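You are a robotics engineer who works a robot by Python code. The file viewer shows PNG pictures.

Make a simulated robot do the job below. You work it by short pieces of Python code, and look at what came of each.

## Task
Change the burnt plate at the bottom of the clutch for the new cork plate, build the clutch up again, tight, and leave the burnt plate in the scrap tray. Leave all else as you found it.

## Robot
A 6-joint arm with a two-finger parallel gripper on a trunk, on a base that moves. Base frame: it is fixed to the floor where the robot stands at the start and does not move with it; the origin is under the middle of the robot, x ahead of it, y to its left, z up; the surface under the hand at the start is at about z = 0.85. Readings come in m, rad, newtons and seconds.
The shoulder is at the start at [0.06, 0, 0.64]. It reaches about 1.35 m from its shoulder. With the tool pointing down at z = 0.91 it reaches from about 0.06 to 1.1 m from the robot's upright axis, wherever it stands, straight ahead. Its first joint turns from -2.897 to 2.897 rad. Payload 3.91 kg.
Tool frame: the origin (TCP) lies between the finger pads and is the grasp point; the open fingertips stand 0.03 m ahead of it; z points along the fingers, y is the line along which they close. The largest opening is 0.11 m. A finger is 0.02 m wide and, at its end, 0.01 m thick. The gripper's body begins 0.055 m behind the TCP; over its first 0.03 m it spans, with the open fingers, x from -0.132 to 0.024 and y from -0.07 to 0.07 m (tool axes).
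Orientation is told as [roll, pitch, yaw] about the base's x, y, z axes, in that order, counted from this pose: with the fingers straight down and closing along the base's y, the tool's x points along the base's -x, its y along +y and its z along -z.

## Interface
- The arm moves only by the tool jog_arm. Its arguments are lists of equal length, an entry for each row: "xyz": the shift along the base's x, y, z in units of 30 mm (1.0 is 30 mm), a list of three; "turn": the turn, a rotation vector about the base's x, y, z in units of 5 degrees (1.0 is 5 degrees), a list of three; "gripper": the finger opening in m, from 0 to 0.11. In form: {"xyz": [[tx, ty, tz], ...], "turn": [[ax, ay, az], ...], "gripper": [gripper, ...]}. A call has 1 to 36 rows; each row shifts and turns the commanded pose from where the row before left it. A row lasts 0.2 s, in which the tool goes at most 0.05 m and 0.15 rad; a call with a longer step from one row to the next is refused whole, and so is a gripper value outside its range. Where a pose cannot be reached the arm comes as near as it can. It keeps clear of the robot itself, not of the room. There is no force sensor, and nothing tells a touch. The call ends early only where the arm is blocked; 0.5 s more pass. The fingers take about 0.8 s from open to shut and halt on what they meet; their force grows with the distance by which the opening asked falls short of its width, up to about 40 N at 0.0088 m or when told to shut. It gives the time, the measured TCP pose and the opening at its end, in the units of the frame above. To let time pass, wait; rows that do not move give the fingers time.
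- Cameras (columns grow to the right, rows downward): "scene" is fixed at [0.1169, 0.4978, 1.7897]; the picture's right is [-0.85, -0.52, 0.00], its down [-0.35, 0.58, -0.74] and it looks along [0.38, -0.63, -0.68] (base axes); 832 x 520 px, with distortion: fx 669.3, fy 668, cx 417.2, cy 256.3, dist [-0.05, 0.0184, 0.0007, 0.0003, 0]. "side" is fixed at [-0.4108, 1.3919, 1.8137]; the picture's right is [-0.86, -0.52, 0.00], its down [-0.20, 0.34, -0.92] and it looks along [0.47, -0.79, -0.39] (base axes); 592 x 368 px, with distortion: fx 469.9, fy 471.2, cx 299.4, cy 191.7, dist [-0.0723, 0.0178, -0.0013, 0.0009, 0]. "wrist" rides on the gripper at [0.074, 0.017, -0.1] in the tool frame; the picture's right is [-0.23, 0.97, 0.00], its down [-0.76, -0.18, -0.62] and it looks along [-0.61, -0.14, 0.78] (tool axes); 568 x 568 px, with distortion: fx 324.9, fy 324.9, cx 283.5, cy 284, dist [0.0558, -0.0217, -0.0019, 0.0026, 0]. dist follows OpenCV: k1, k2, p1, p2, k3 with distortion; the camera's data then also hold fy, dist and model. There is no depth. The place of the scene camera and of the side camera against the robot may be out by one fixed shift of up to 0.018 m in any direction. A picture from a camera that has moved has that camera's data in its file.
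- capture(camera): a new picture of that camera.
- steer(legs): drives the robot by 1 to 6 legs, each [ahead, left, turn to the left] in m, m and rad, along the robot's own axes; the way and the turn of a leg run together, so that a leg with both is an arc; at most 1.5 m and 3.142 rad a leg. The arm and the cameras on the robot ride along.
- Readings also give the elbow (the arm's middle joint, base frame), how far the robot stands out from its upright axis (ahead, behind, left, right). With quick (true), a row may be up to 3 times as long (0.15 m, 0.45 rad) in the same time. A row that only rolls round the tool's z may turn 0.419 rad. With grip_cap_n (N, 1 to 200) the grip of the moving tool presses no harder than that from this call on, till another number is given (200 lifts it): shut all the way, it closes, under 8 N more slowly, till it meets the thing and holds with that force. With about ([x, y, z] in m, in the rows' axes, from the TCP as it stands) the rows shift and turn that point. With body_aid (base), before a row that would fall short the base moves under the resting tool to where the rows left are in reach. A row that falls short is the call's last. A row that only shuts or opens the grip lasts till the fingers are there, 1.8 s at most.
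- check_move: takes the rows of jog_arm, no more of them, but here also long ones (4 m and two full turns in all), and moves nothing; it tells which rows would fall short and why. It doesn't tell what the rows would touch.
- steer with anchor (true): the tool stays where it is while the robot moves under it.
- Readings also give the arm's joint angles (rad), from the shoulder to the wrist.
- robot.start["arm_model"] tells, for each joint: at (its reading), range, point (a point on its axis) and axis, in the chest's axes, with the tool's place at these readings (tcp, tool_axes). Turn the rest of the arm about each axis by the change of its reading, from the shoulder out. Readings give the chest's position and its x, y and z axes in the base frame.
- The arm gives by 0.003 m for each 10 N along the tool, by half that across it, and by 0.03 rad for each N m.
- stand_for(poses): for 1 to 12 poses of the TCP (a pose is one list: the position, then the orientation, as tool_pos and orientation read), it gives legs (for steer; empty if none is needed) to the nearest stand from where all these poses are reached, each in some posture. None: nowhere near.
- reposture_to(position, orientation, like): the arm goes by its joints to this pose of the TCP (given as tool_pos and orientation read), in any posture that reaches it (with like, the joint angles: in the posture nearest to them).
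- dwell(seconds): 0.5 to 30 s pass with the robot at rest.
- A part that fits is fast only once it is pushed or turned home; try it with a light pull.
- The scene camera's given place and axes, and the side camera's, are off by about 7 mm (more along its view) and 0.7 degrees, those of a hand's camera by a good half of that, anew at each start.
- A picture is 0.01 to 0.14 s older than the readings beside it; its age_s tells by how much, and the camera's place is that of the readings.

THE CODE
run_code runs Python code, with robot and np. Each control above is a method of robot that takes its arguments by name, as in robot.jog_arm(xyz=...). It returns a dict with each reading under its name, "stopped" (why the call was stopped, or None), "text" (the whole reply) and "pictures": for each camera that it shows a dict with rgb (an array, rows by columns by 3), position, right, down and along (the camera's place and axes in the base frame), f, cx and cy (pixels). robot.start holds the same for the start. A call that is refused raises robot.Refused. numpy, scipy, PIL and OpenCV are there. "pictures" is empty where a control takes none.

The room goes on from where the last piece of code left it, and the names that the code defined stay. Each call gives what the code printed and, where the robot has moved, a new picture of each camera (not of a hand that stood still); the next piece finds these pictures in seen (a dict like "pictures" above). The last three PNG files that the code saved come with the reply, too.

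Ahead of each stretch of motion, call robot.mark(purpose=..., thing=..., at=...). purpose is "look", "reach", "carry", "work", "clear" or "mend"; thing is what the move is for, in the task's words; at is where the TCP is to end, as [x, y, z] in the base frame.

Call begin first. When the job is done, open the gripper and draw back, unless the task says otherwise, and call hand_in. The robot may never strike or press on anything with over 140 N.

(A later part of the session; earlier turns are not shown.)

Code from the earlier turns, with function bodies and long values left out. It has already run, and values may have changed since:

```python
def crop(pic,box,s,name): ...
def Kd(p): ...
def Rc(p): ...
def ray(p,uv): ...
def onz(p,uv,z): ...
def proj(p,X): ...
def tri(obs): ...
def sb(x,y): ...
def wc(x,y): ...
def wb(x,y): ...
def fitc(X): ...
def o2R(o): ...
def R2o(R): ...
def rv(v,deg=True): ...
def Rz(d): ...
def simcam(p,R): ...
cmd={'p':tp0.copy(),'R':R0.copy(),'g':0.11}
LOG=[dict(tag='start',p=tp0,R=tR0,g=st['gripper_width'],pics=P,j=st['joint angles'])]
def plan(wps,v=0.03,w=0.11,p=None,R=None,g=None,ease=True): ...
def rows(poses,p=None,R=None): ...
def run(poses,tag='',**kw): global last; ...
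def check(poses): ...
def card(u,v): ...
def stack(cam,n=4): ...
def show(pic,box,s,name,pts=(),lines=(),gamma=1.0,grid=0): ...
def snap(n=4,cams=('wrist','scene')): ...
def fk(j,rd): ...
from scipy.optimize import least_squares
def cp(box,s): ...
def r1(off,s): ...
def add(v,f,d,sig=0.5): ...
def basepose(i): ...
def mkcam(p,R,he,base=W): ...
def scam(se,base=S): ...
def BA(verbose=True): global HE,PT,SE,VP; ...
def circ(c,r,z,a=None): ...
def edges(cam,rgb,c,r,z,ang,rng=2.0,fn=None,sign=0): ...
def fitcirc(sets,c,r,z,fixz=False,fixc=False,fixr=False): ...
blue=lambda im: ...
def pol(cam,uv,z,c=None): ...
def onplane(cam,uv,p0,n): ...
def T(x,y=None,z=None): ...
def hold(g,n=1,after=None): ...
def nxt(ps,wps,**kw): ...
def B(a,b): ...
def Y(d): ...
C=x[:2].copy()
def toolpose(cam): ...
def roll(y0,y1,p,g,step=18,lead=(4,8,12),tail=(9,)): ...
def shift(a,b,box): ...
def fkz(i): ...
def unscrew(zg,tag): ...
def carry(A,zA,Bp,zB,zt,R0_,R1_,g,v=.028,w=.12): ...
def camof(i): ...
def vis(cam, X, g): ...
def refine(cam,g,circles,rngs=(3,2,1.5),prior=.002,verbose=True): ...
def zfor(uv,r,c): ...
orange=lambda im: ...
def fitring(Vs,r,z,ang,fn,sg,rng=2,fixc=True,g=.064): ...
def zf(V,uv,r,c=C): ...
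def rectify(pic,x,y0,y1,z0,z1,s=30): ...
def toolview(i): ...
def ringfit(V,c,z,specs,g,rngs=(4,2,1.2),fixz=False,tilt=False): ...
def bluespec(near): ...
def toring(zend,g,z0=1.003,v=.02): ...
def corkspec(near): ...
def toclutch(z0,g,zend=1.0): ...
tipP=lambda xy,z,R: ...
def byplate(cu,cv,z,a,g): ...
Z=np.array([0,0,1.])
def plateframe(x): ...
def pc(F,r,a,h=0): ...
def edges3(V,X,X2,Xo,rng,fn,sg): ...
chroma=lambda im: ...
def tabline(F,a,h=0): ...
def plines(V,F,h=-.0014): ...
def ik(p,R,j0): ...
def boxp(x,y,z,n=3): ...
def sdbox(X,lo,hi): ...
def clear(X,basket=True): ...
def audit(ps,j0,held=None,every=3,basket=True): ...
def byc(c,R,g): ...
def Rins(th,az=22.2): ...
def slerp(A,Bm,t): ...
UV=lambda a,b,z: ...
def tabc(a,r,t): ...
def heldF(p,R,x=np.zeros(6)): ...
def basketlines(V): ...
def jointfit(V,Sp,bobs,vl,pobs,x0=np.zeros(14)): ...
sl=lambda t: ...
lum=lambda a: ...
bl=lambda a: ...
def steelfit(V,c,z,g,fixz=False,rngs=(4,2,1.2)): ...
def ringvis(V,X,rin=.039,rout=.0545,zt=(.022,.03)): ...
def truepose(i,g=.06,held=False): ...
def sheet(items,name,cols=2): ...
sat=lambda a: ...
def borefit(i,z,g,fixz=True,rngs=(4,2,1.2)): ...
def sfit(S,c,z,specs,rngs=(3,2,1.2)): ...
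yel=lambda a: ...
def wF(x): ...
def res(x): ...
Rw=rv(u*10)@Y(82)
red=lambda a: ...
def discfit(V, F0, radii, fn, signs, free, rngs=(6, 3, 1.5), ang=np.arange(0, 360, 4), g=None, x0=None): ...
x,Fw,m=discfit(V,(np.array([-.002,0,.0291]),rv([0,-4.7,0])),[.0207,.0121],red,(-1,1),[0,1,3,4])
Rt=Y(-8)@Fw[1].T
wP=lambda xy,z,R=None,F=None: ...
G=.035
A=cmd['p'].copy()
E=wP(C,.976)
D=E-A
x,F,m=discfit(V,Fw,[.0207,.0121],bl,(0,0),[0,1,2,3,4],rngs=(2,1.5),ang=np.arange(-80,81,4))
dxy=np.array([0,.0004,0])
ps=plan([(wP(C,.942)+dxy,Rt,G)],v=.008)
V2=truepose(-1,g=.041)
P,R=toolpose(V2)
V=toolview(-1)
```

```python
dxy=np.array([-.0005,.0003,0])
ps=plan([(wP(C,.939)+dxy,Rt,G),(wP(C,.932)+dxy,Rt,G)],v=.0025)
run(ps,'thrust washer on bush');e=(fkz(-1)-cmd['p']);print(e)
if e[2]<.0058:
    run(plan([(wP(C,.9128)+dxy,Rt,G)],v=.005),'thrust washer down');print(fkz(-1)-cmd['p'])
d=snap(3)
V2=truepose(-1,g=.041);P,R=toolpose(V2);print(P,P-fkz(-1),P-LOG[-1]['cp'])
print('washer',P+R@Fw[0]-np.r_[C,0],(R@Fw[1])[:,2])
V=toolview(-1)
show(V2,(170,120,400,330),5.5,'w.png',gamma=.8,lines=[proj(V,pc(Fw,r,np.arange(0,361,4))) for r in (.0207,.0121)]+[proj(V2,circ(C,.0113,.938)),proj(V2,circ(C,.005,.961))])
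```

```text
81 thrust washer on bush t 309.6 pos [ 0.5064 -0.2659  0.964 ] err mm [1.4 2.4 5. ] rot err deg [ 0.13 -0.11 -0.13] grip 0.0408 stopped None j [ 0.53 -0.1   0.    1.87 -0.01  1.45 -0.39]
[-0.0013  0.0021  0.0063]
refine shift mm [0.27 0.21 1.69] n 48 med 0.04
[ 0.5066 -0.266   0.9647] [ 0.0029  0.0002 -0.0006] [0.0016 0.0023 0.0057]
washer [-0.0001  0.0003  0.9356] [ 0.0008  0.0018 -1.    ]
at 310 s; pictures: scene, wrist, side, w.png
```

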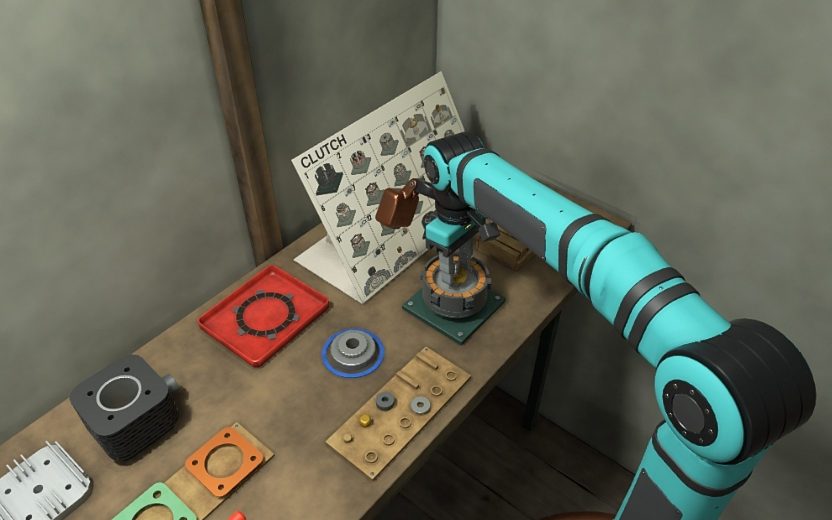

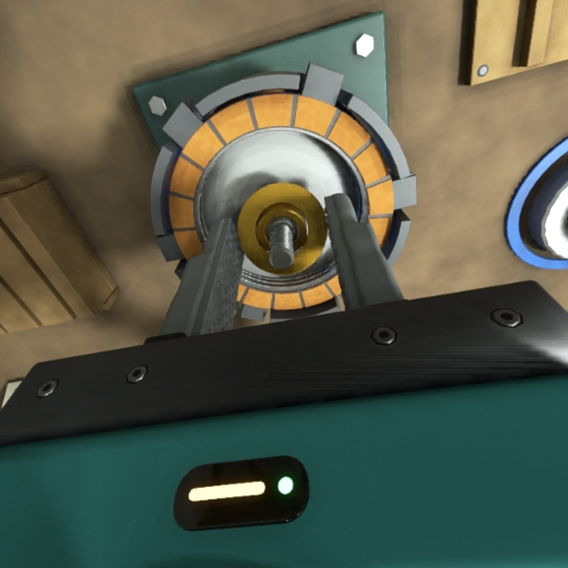

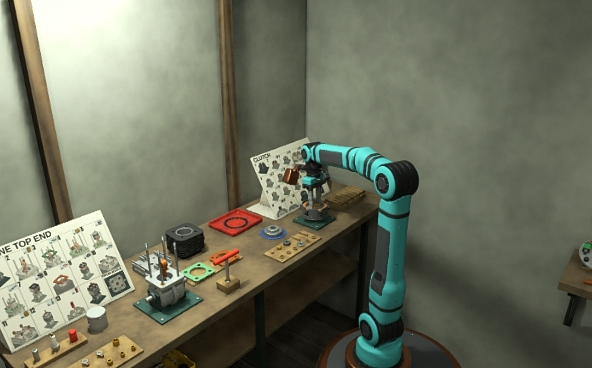

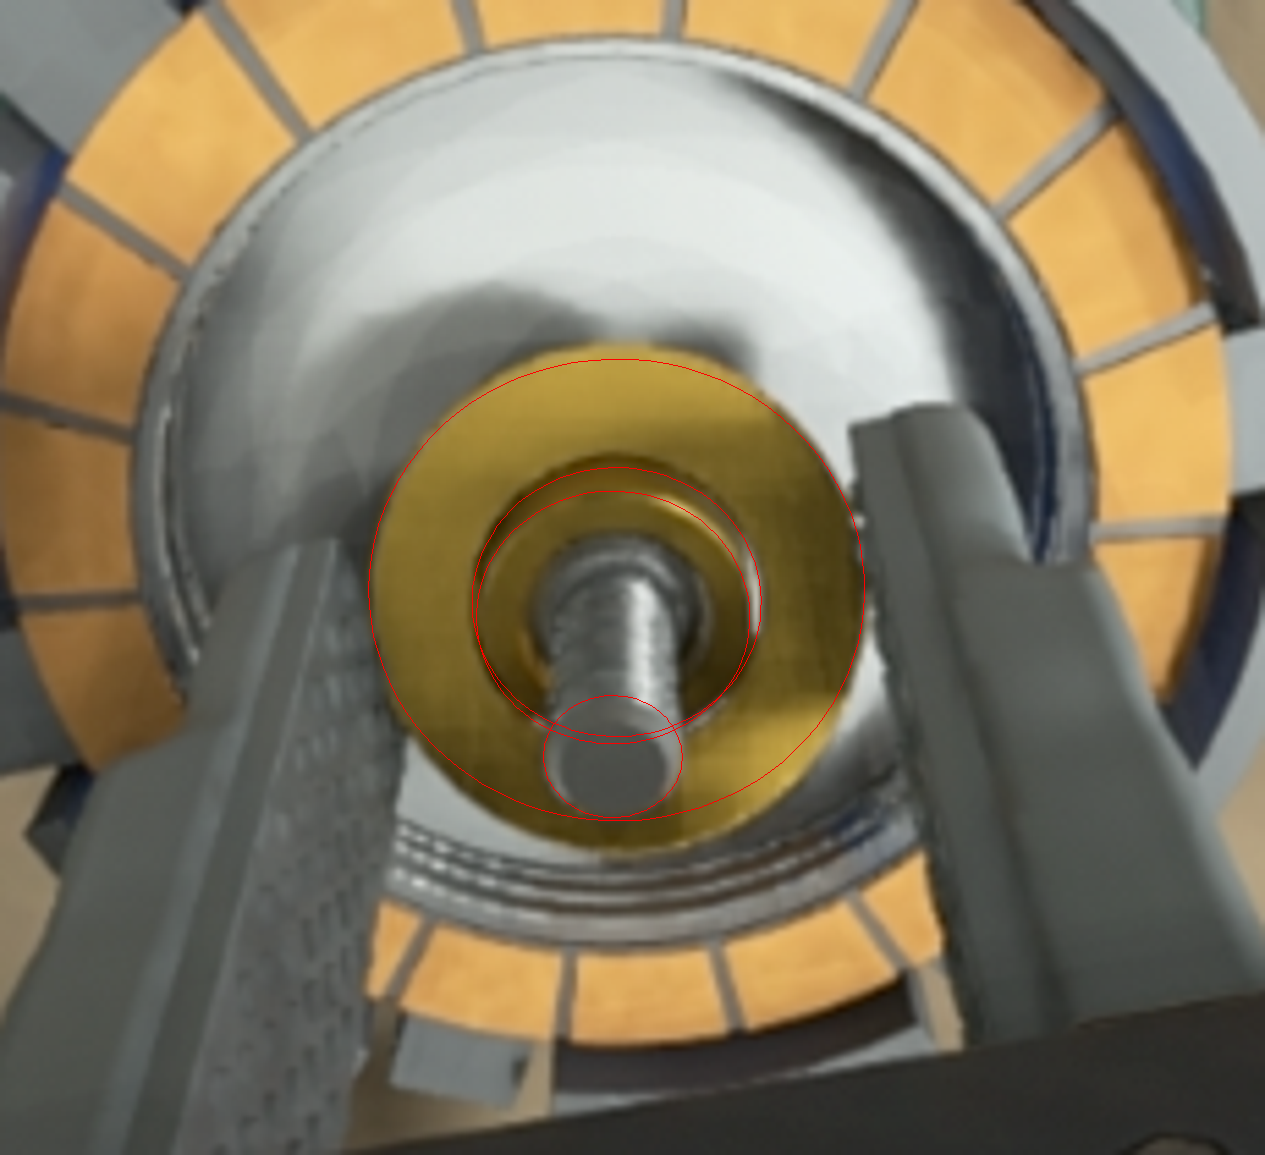

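```python
V=toolview(81)
yl=lambda a:100*((a[...,0]+a[...,1])/2-a[...,2])/(a.sum(2)+30)
ang=np.r_[np.arange(-75,76,3),np.arange(135,170,3),np.arange(200,240,3)]
for t in (-10,-15,-20):
    x,F,m=discfit(V,(Fw[0]+[0,0,0],rv([0,t-4.7,0])),[.0208],yl,(-1,),[0,1,2,3,4],rngs=(5,3,1.5),ang=ang)
    print(x,np.degrees(x[3:5]),m,'base',P+R@F[0]-np.r_[C,0],-(R@F[1])[:,2])
F81=F
show(V2,(220,160,350,290),10,'w.png',gamma=.7,lines=[proj(V,pc(F,r,np.arange(0,361,4))) for r in (.0208,.0121)]+[proj(V2,circ(C,.0113,.938))])
show(V2,(220,160,350,290),10,'w2.png',gamma=.6)
show(LOG[81]['pics']['scene'],(430,245,490,300),18,'s.png',gamma=.7)
```

```text
[ 0.0008 -0.0001  0.0243 -0.168  -0.0642  0.0208] [-9.6237 -3.6781] 0.126434591794896 base [-0.0019  0.0007  0.9405] [-0.2569 -0.1529  0.9543]
[ 0.0008 -0.0001  0.0243 -0.1637  0.0247  0.0208] [-9.3784  1.4159] 0.12912126050905123 base [-0.0019  0.0007  0.9405] [-0.2541 -0.1492  0.9556]
[ 0.0008 -0.0001  0.0243 -0.1624  0.1157  0.0208] [-9.3076  6.6313] 0.11881677254941928 base [-0.0019  0.0007  0.9405] [-0.2496 -0.1482  0.9569]
at 310 s; pictures: w.png, w2.png, s.png
```

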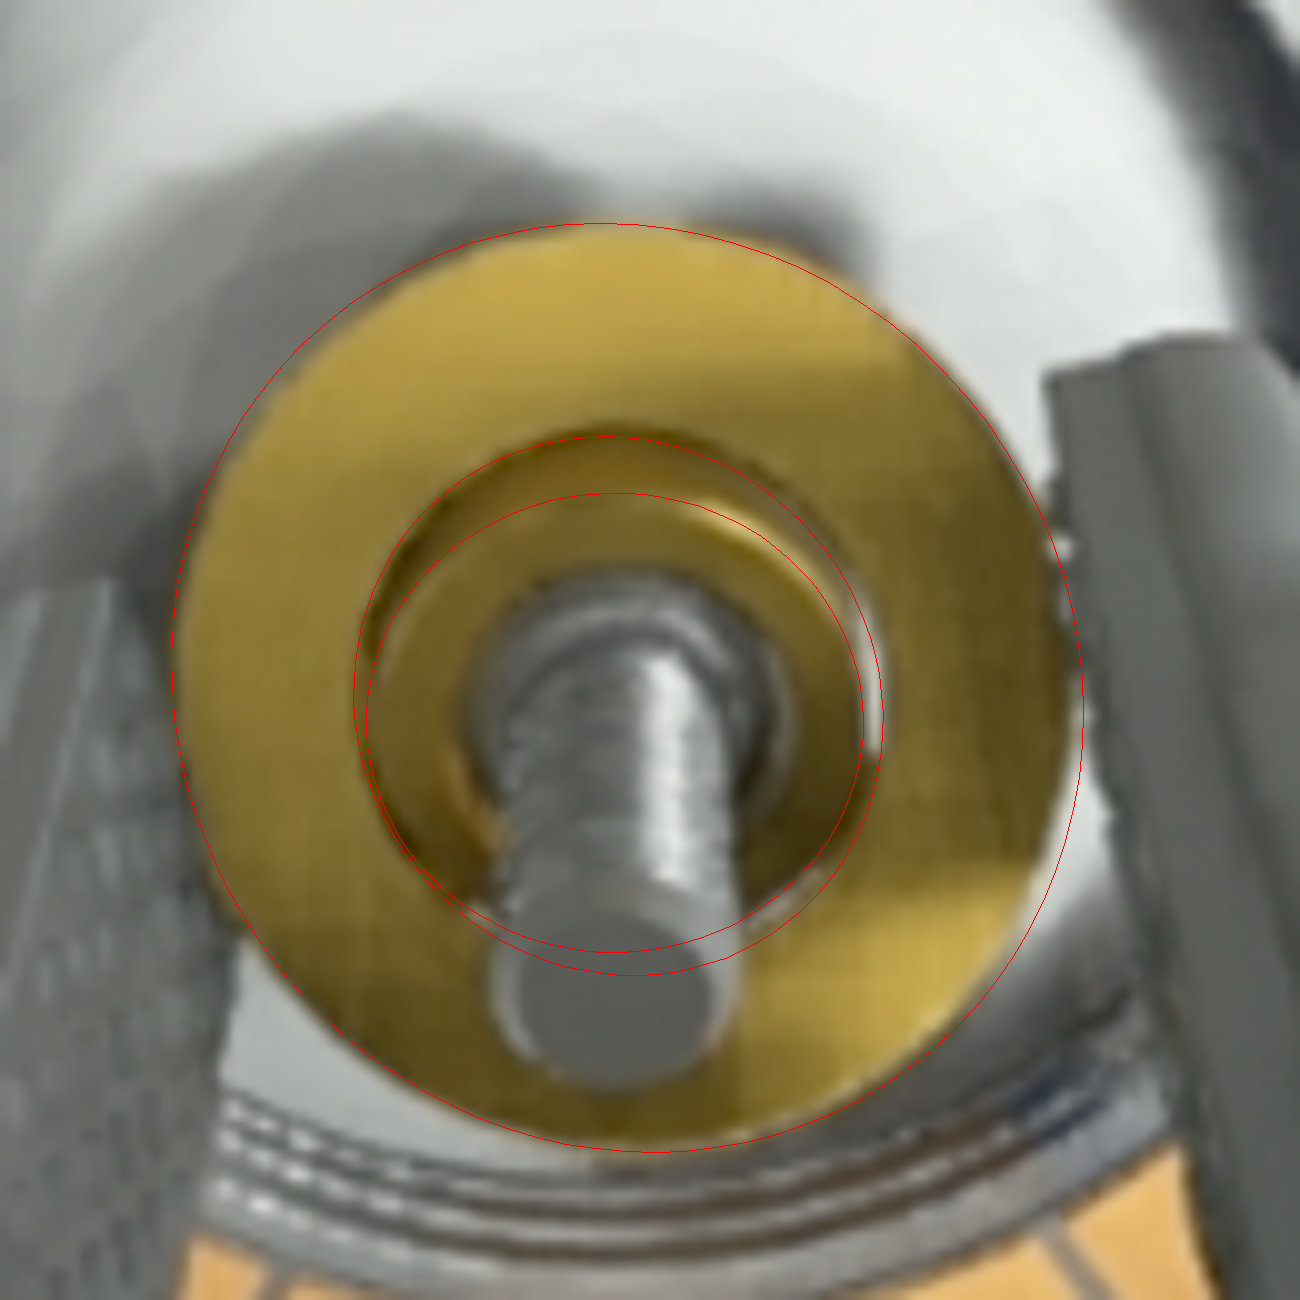

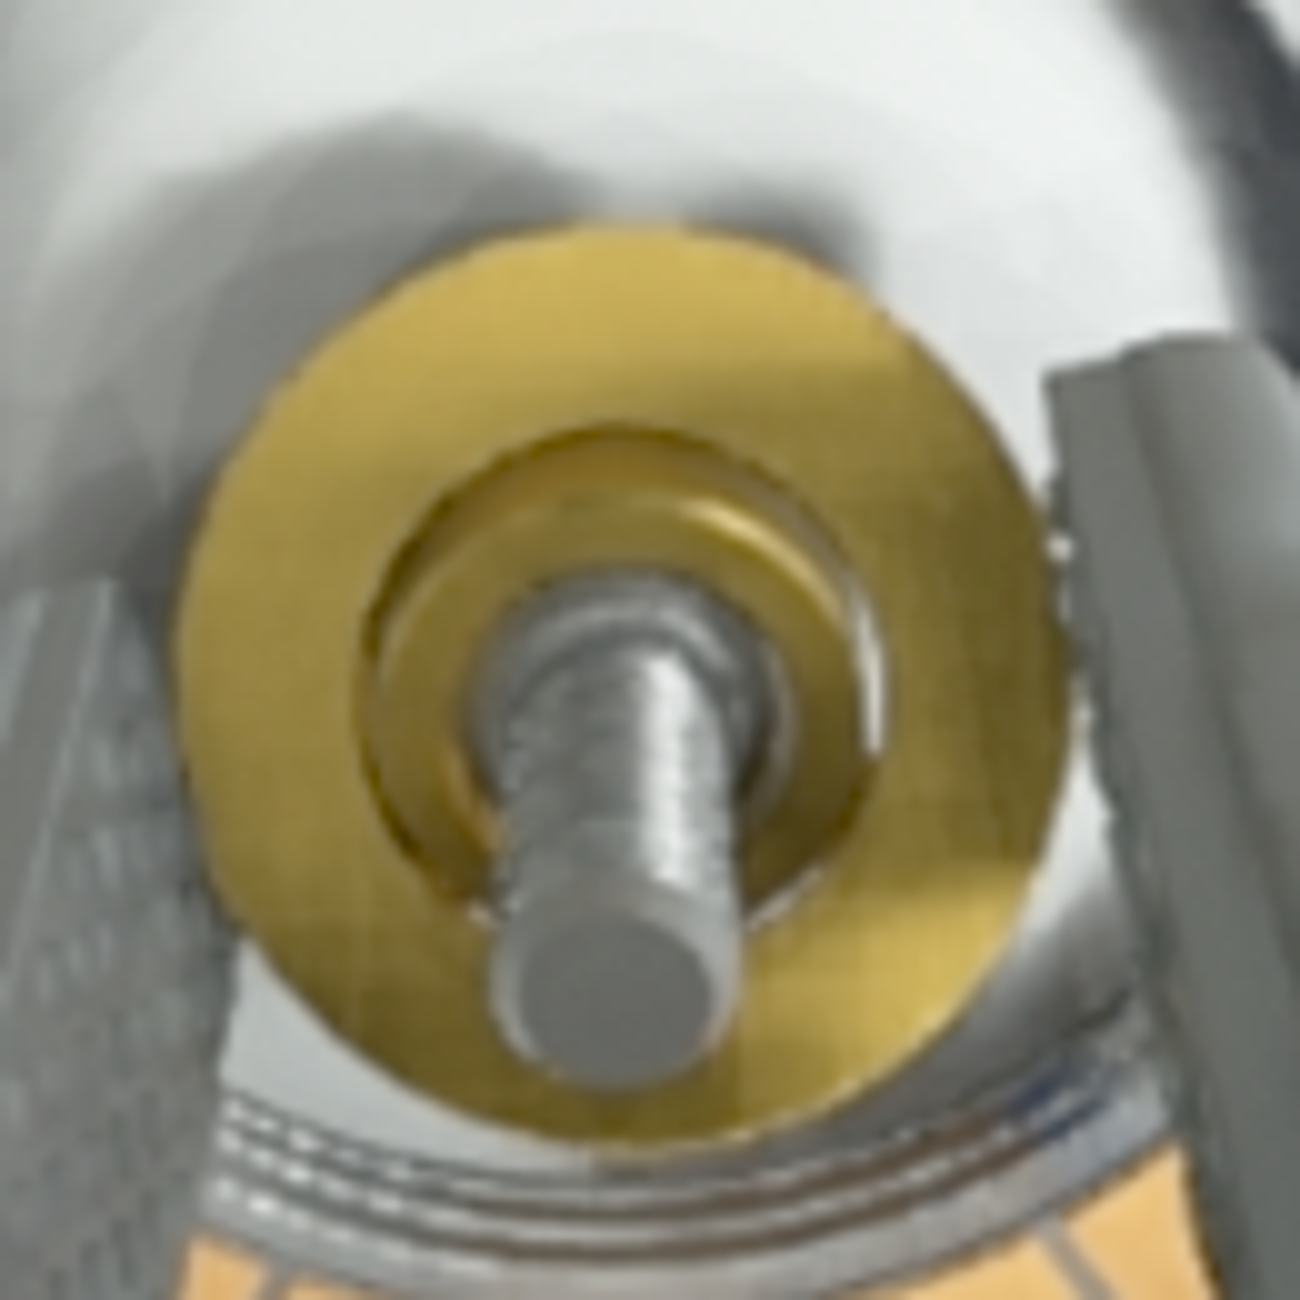

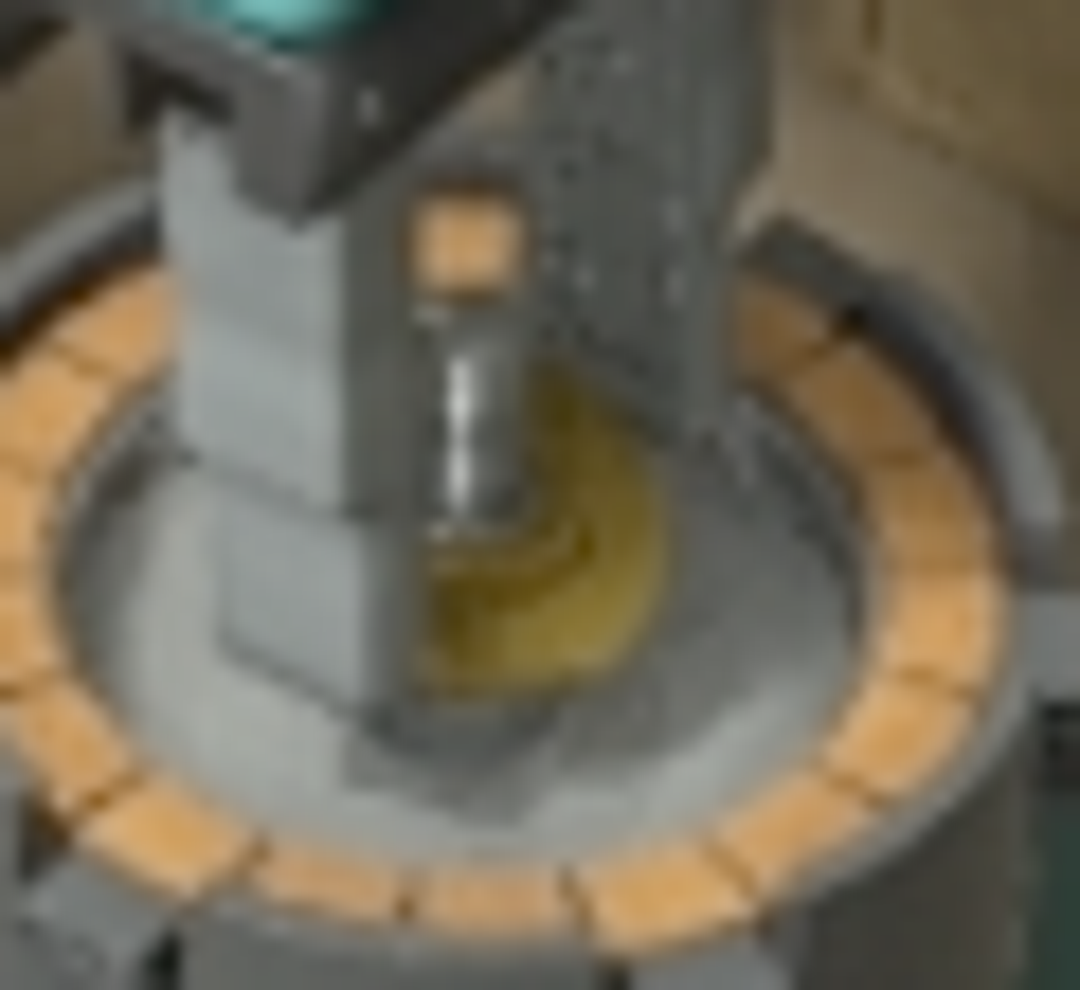

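```python
f2=cp((220,160,350,290),10)
outer=np.array([f2(*q) for q in [(630,222),(400,283),(250,430),(178,660),(205,860),(330,1035),(480,1128),(640,1160),(820,1115),(960,1010),(1040,880),(1078,660),(1020,470),(900,330),(780,250)]])
inner=np.array([f2(*q) for q in [(625,423),(480,468),(385,570),(352,690),(385,830),(475,918),(770,925),(860,820),(888,700),(860,580),(770,470)]])
def res(x):
    F=(x[:3],rv([x[3],x[4],0]));n=F[1][:,2]
    return np.r_[np.linalg.norm(onplane(V,outer,F[0],n)-F[0],axis=1)-.0209,np.linalg.norm(onplane(V,inner,F[0],n)-F[0],axis=1)-.0123,(x[:3]-Fw[0])*.5]*1e3
s=least_squares(res,np.r_[Fw[0],1,-20],x_scale=[.001]*3+[1,1]);print(s.x,s.fun.round(2))
F81=(s.x[:3],rv([s.x[3],s.x[4],0]));print('base',P+R@F81[0]-np.r_[C,0],-(R@F81[1])[:,2])
Q=P+pc(F81,.0121,np.arange(0,360,30),.00075)@R.T
print(np.c_[np.degrees(np.arctan2(Q[:,1]-C[1],Q[:,0]-C[0])),np.linalg.norm(Q[:,:2]-C,axis=1),Q[:,2]].round(4))
show(V2,(220,160,350,290),10,'w.png',gamma=.7,lines=[proj(V,pc(F81,r,np.arange(0,361,4))) for r in (.0209,.0123)]+[proj(V2,circ(C,.0113,.938))])
```

```text
[ -0.0011  -0.0004   0.0287  -1.1126 -28.1604] [ 0.15  0.17  0.05 -0.12  0.08 -0.13  0.01  0.32  0.24  0.2   0.03  0.02 -0.16 -0.3   0.14  0.15 -0.01  0.08  0.18  0.16 -0.32 -0.02  0.01  0.05  0.    0.13
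  0.18 -0.02 -0.21]
base [-0.0004  0.0003  0.936 ] [-0.3987  0.018   0.9169]
[[ 169.5272    0.0113    0.9305]
 [ 138.4079    0.0118    0.9314]
 [ 109.8454    0.0123    0.9334]
 [  82.8886    0.0124    0.9358]
 [  55.3677    0.012     0.9382]
 [  25.3279    0.0113    0.9397]
 [  -7.2938    0.0109    0.9401]
 [ -39.9114    0.0111    0.9393]
 [ -70.2303    0.0116    0.9373]
 [ -98.7462    0.0118    0.9349]
 [-127.5427    0.0116    0.9325]
 [-158.2845    0.0113    0.9309]]
at 310 s; pictures: w.png
```

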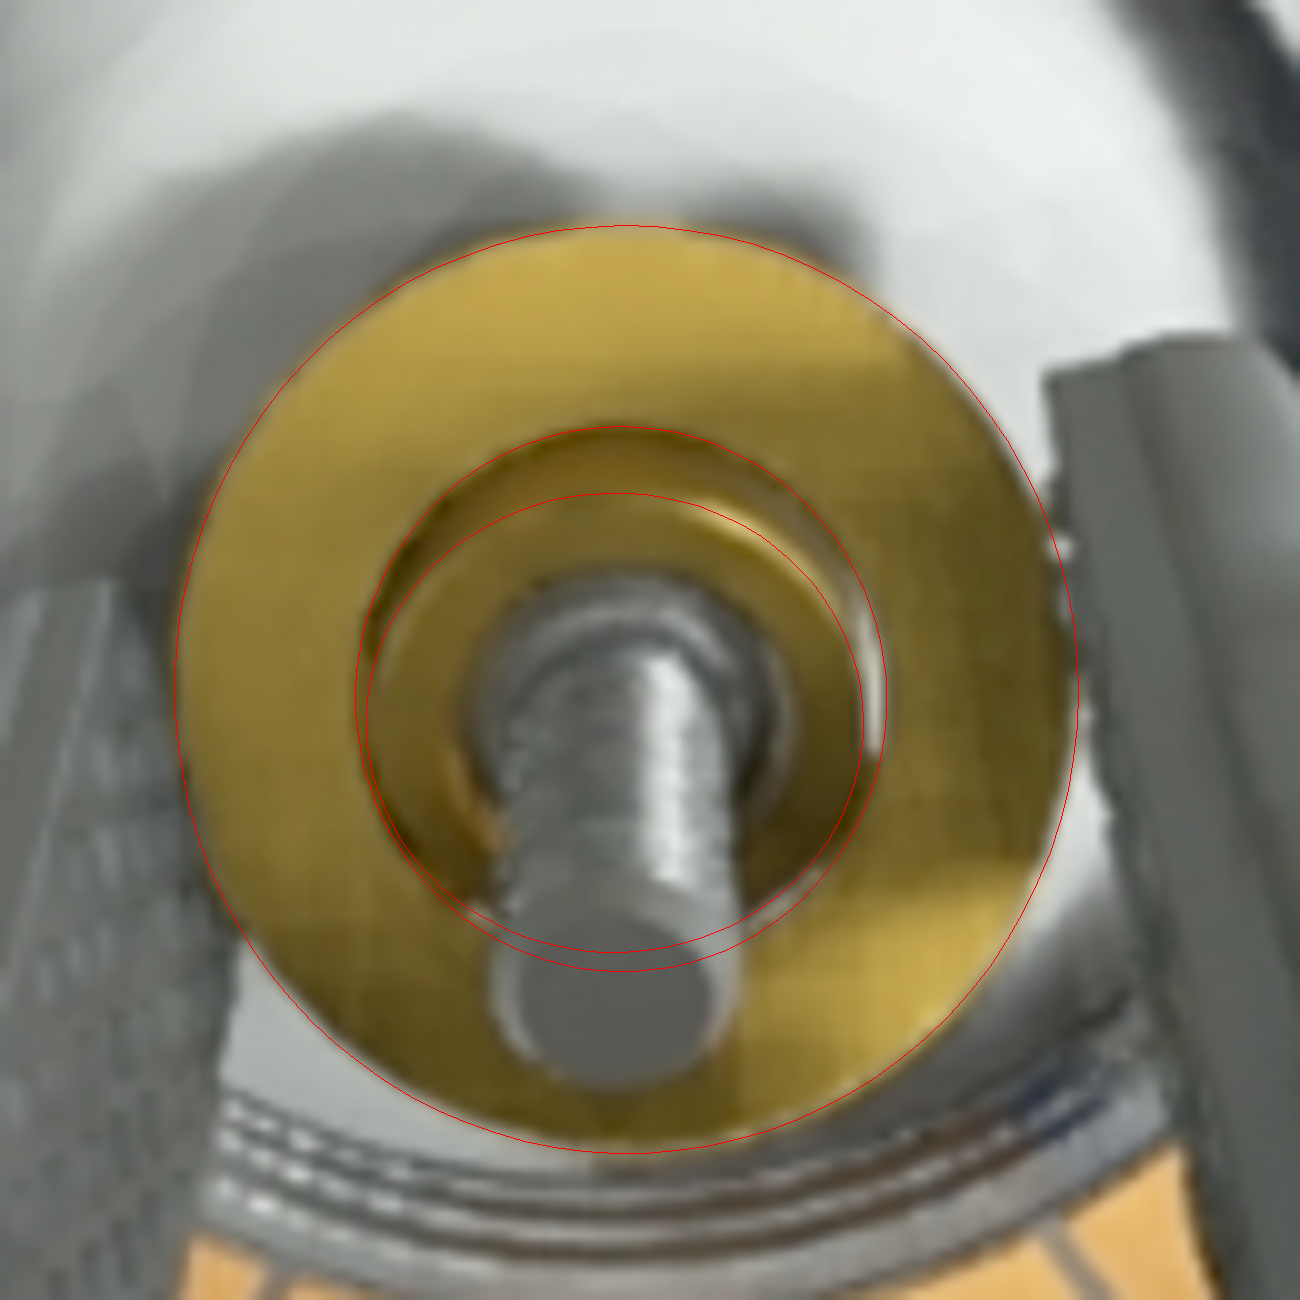

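```python
robot.mark(purpose='mend',thing='brass thrust washer',at=list(wP(C,.9385)))
d0=np.array([-.0005,.0002,0]);d2=np.array([.0018,.0001,0])
ps=plan([(wP(C,.9445)+d0,Rt,G)],v=.004)
ps=nxt(ps,[(wP(C,.946)+d2,Rt,G),(wP(C,.9445)+d2,Rt,G)],v=.003)
ps=nxt(ps,[(wP(C,.9386)+d2,Rt,G)],v=.002)
run(ps,'level thrust washer');d=snap(3)
print(fkz(-1)-cmd['p'])
V2=truepose(-1,g=.041);P,R=toolpose(V2);print(P,P-fkz(-1),P-LOG[-1]['cp'])
print('washer',P+R@Fw[0]-np.r_[C,0])
V=toolview(-1)
show(V2,(220,160,350,290),10,'w.png',gamma=.7,lines=[proj(V,pc(Fw,r,np.arange(0,361,4))) for r in (.0209,.0123)]+[proj(V2,circ(C,.0113,.938))])
```

```text
82 level thrust washer t 312.4 pos [ 0.5092 -0.2667  0.9691] err mm [1.9 1.8 3.5] rot err deg [ 0.14  0.01 -0.01] grip 0.0408 stopped None j [ 0.53 -0.09  0.    1.86 -0.01  1.46 -0.39]
[-0.001   0.0019  0.0057]
refine shift mm [0.41 0.48 1.7 ] n 53 med 0.04
[ 0.5095 -0.266   0.9705] [ 0.0032  0.0006 -0.0008] [0.0022 0.0025 0.0049]
washer [0.0028 0.0003 0.9414]
at 312 s; pictures: scene, wrist, side, w.png
```

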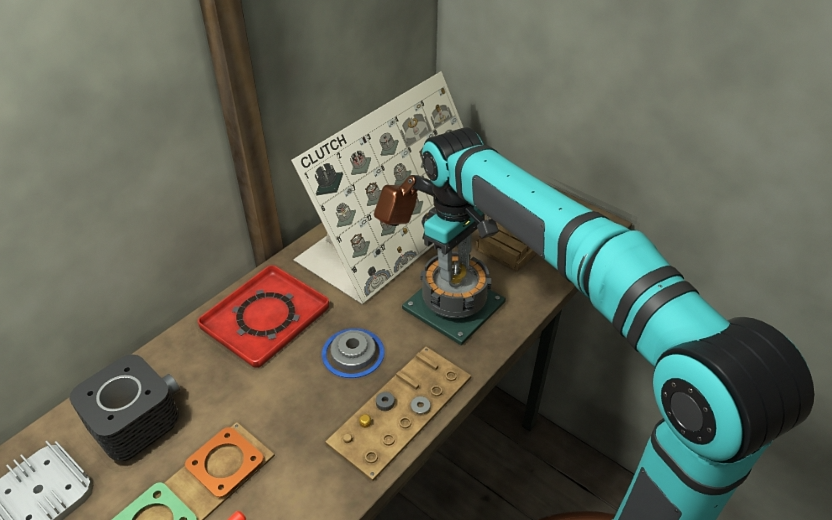

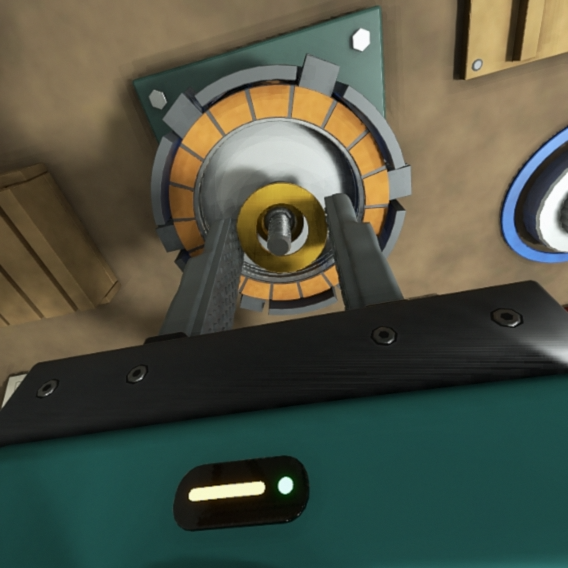

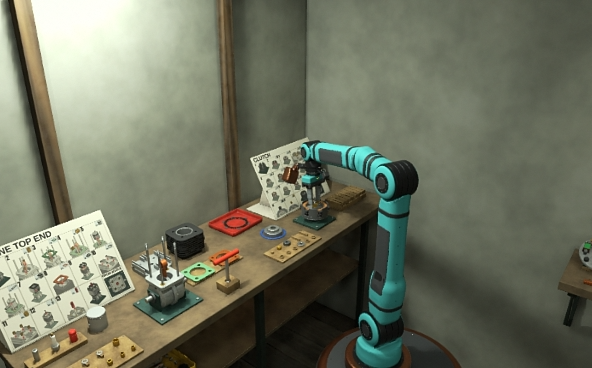

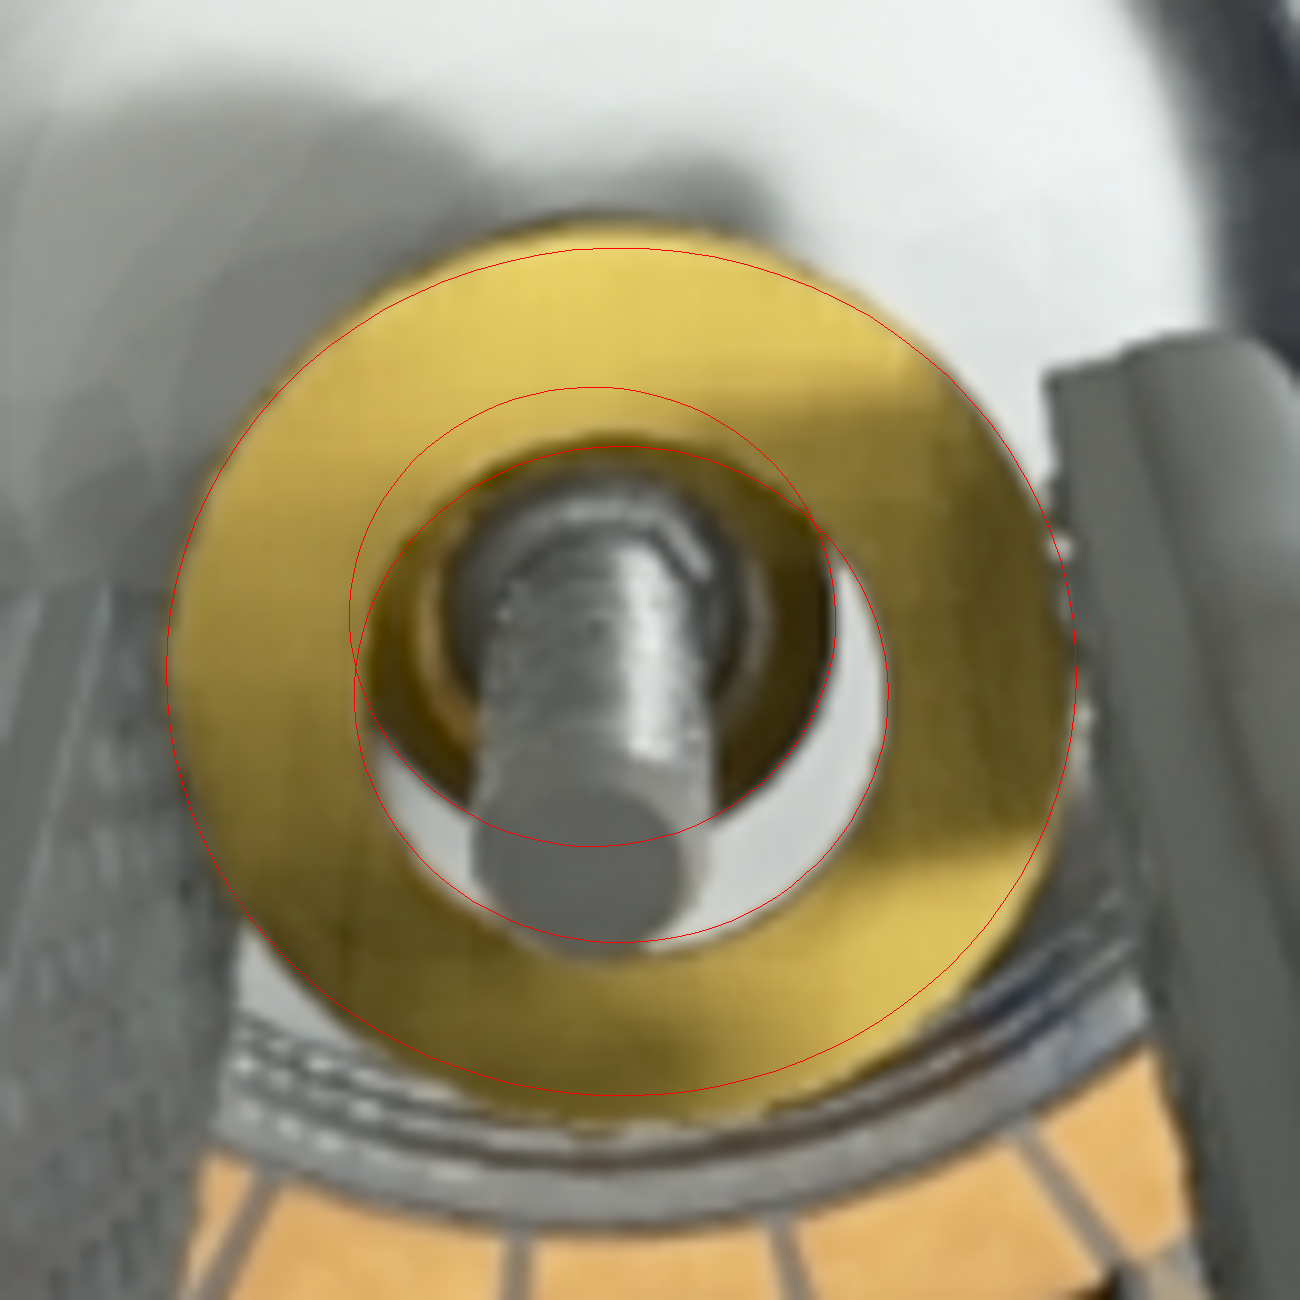

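```python
def wfit(i,outer,inner,P,R,t0=-15):
    V=toolview(i);outer=np.array([f2(*q) for q in outer]);inner=np.array([f2(*q) for q in inner])
    def res(x):
        F=(x[:3],rv([x[3],x[4],0]));n=F[1][:,2]
        return np.r_[np.linalg.norm(onplane(V,outer,F[0],n)-F[0],axis=1)-.0209,np.linalg.norm(onplane(V,inner,F[0],n)-F[0],axis=1)-.0123,(x[:3]-Fw[0])*.5]*1e3
    s=least_squares(res,np.r_[Fw[0],1,t0],x_scale=[.001]*3+[1,1]);print(s.x,np.abs(s.fun).max().round(2))
    F=(s.x[:3],rv([s.x[3],s.x[4],0]));print('base',P+R@F[0]-np.r_[C,0],-(R@F[1])[:,2])
    Q=P+pc(F,.0121,np.arange(0,360,45),.0015)@R.T
    print(np.c_[np.degrees(np.arctan2(Q[:,1]-C[1],Q[:,0]-C[0])),np.linalg.norm(Q[:,:2]-C,axis=1),Q[:,2]].round(4));return F
F82=wfit(82,[(620,222),(420,275),(260,410),(172,660),(200,850),(330,1030),(470,1112),(610,1137),(800,1098),(950,1010),(1040,870),(1074,660),(1020,470),(900,325),(780,252)],[(620,435),(480,478),(395,565),(360,690),(390,830),(470,912),(680,950),(790,900),(865,800),(890,700),(845,560),(770,478)],P,R)
show(V2,(220,160,350,290),10,'w.png',gamma=.7,lines=[proj(V,pc(F82,r,np.arange(0,361,4))) for r in (.0209,.0123)]+[proj(V2,circ(C,.0113,.938))])
```

```text
[ -0.0015  -0.0003   0.0293   2.9644 -18.2316] 0.41
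base [0.0029 0.0003 0.9412] [-0.2254  0.0614  0.9723]
[[ 167.6678    0.0087    0.9369]
 [ 111.2536    0.0106    0.9375]
 [  68.0484    0.0132    0.9394]
 [  30.8902    0.0148    0.9415]
 [  -5.2323    0.0149    0.9425]
 [ -42.4963    0.0138    0.942 ]
 [ -82.9208    0.0118    0.9401]
 [-131.5694    0.0095    0.938 ]]
at 312 s; pictures: w.png
```

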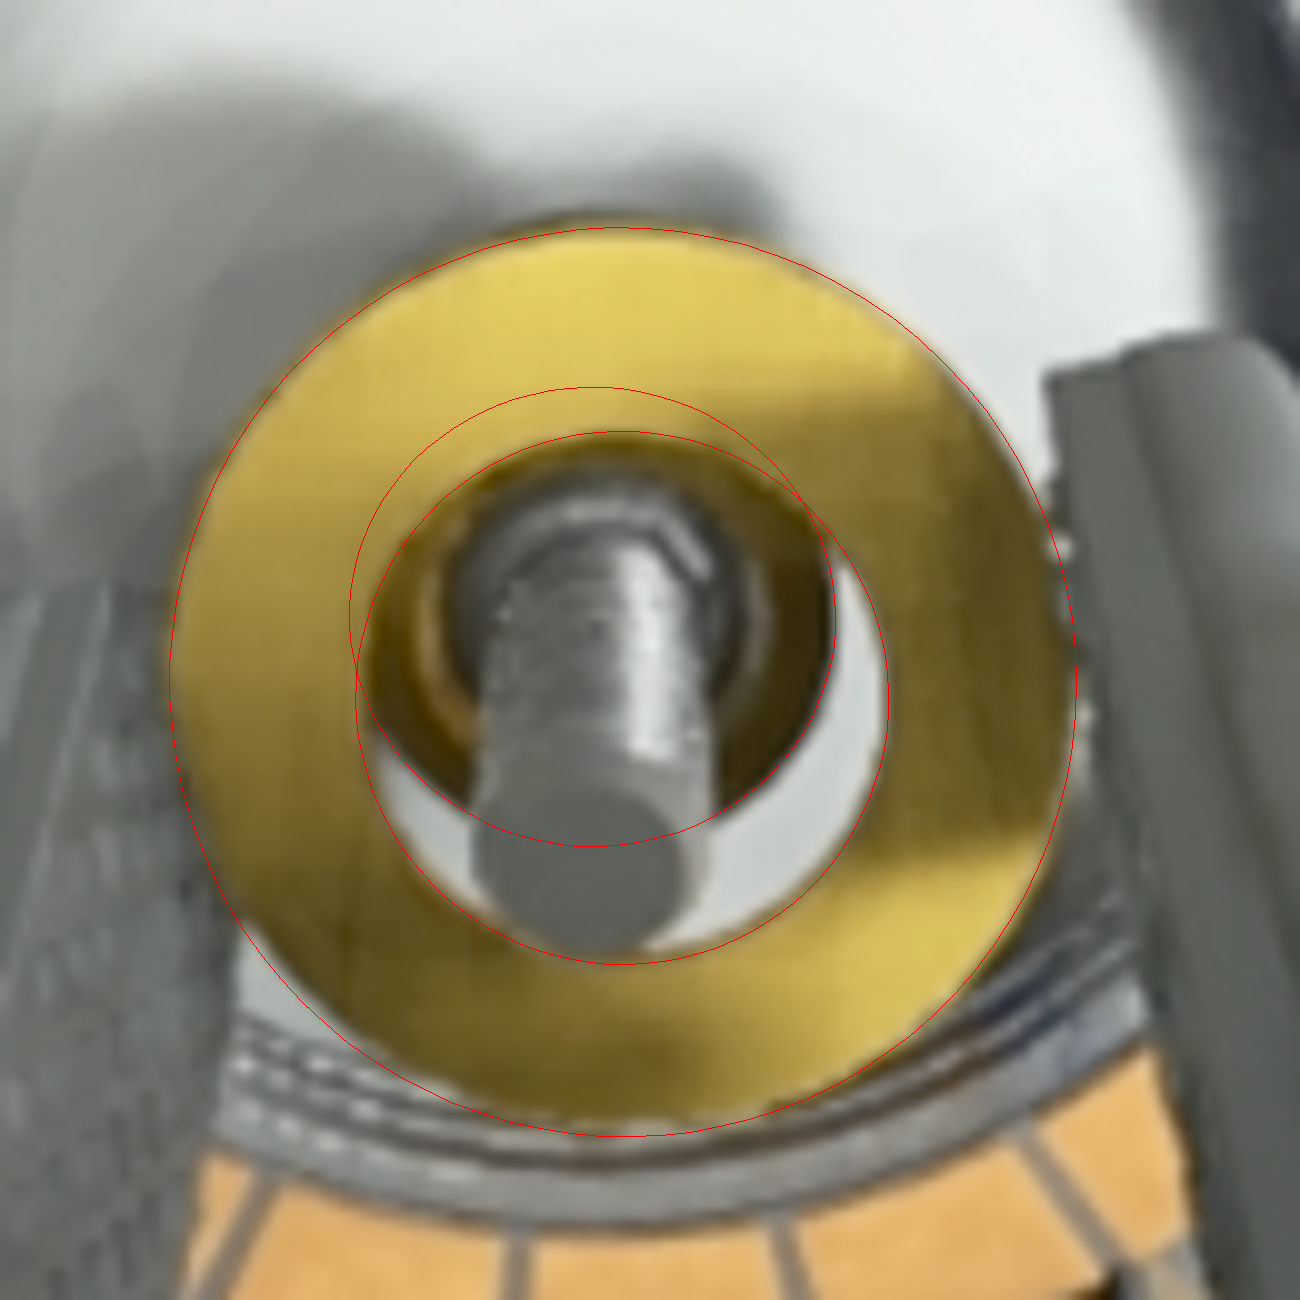

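```python
q=cmd['p'].copy()
ps=[(q+[0,0,-.0012],Rt,G),(q+[0,-.0002,-.0024],Rt,G),(q+[0,-.0003,-.0024],Rt,G),(q+[-.0011,-.0003,-.0021],Rt,G),(q+[-.0022,-.0003,-.0021],Rt,G)]
run(ps,'centre thrust washer');d=snap(3)
print(fkz(-1)-cmd['p'])
V2=truepose(-1,g=.041);P,R=toolpose(V2);print(P,P-fkz(-1),P-LOG[-1]['cp'])
print('washer',P+R@Fw[0]-np.r_[C,0])
V=toolview(-1)
show(V2,(220,160,350,290),10,'w.png',gamma=.7,lines=[proj(V,pc(Fw,r,np.arange(0,361,4))) for r in (.0209,.0123)]+[proj(V2,circ(C,.0113,.938))])
```

```text
83 centre thrust washer t 313.6 pos [ 0.5071 -0.2653  0.9672] err mm [2.  3.5 3.7] rot err deg [ 0.13 -0.11 -0.01] grip 0.0408 stopped None j [ 0.53 -0.1   0.    1.86 -0.01  1.46 -0.39]
[-0.0002  0.003   0.0056]
refine shift mm [0.69 0.1  1.31] n 48 med 0.04
[ 0.5076 -0.2658  0.9677] [ 0.0027 -0.0001 -0.0014] [0.0025 0.0029 0.0042]
washer [0.001  0.0005 0.9386]
at 314 s; pictures: scene, wrist, side, w.png
```

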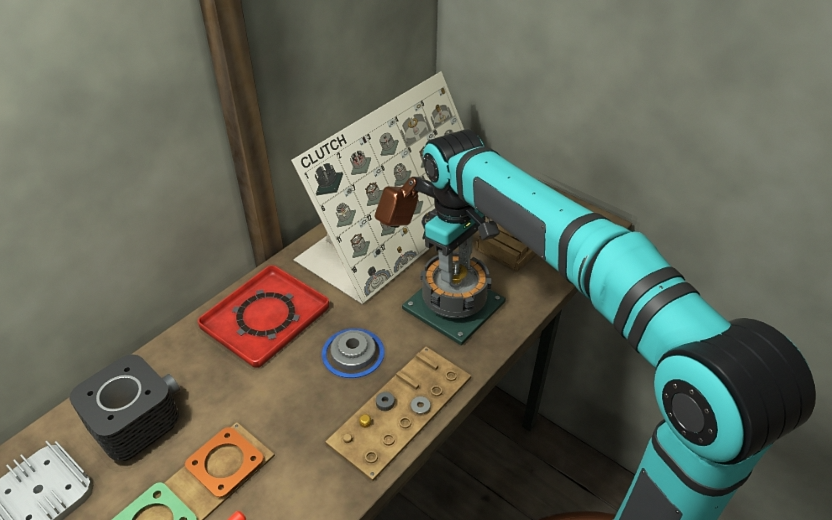

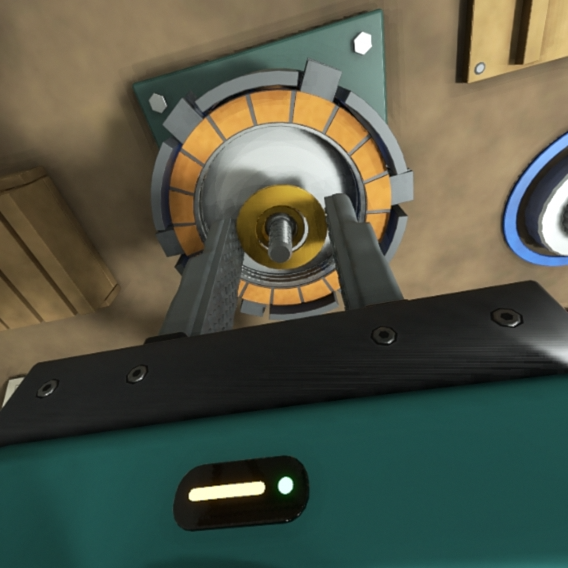

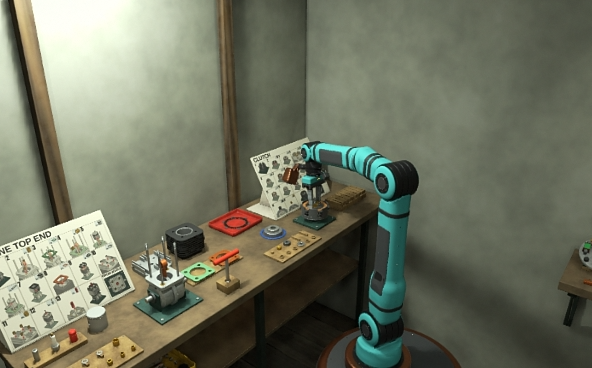

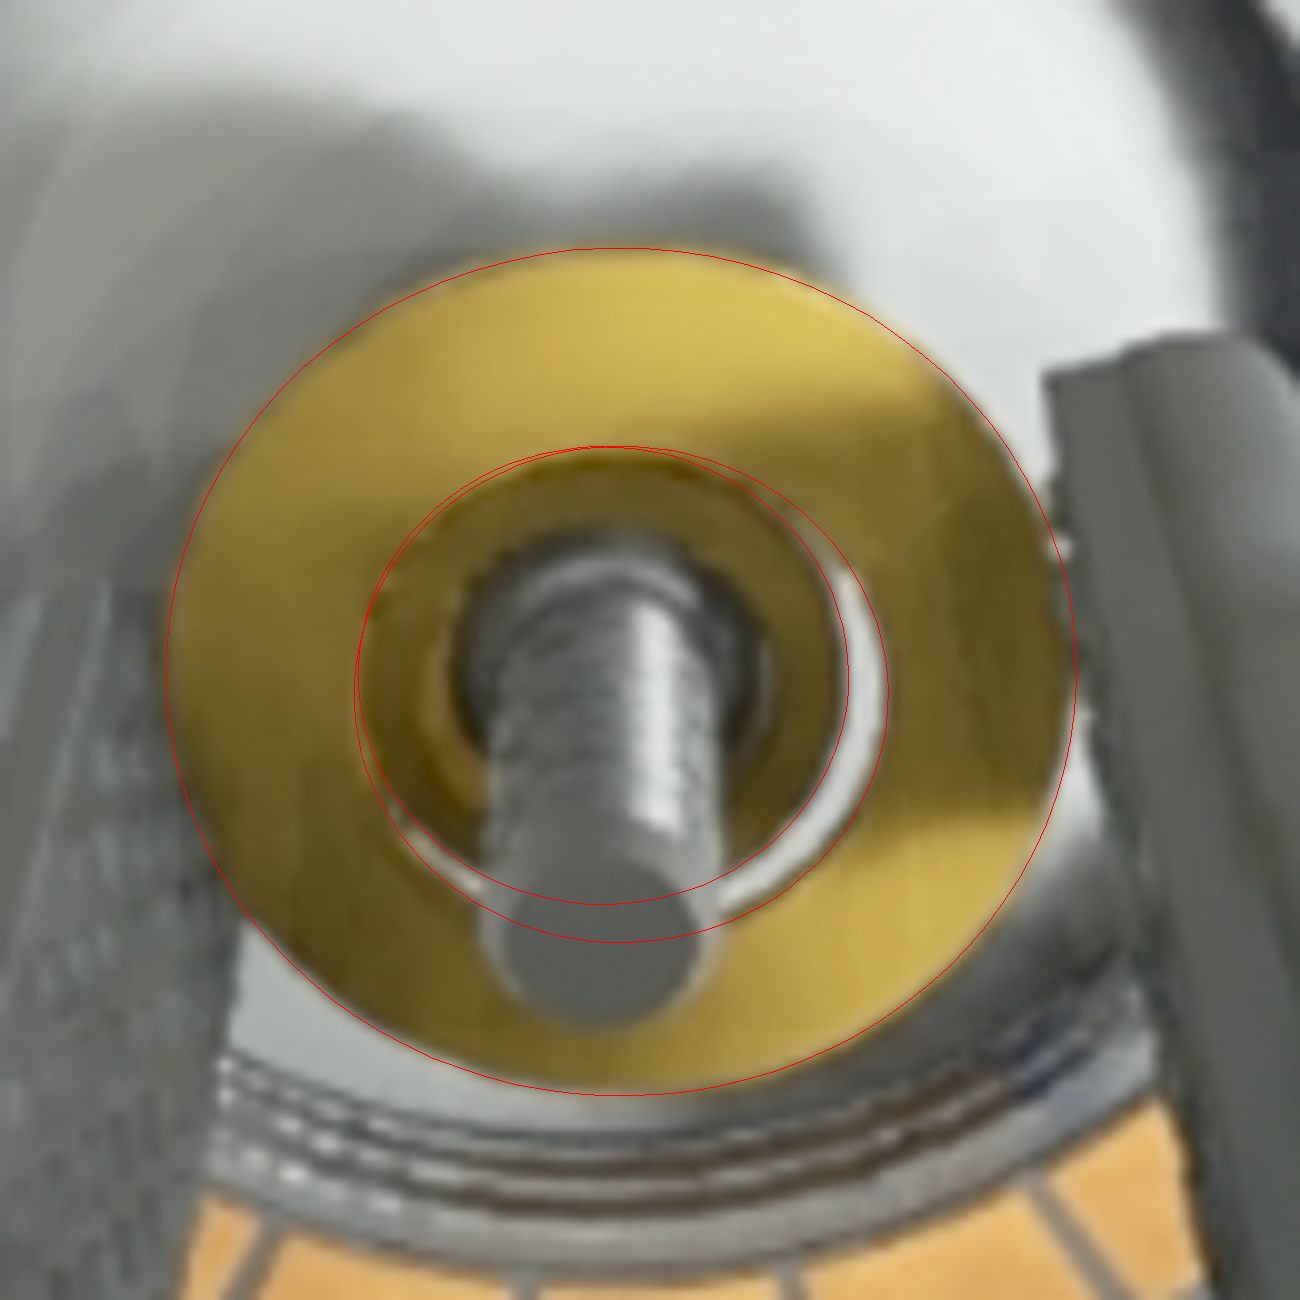

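```python
q=cmd['p'].copy()
ps=[(q+[-.0002,-.0002,.0008],Rt,G),(q+[-.0002,-.0002,.0008],Rt,G)]
run(ps,'ease thrust washer');d=snap(3)
print(fkz(-1)-cmd['p'],fkz(-1)-fkz(-2))
V2=truepose(-1,g=.041);P,R=toolpose(V2);print(P,P-fkz(-1),P-LOG[-1]['cp'])
print('washer',P+R@Fw[0]-np.r_[C,0])
V=toolview(-1)
show(V2,(220,160,350,290),10,'w.png',gamma=.7,lines=[proj(V,pc(Fw,r,np.arange(0,361,4))) for r in (.0209,.0123)]+[proj(V2,circ(C,.0113,.938))])
```

```text
84 ease thrust washer t 314.1 pos [ 0.5073 -0.2657  0.9666] err mm [2.4 3.3 2.3] rot err deg [ 0.13 -0.11 -0.13] grip 0.0408 stopped None j [ 0.53 -0.1   0.    1.86 -0.01  1.46 -0.39]
[-0.0005  0.0023  0.0048] [-0.0005 -0.0009  0.    ]
refine shift mm [-0.04  0.13  0.74] n 47 med 0.04
[ 0.5067 -0.2665  0.9674] [ 0.0023  0.0001 -0.0017] [0.0018 0.0025 0.0031]
washer [-0.     -0.0001  0.9383]
at 314 s; pictures: scene, wrist, side, w.png
```

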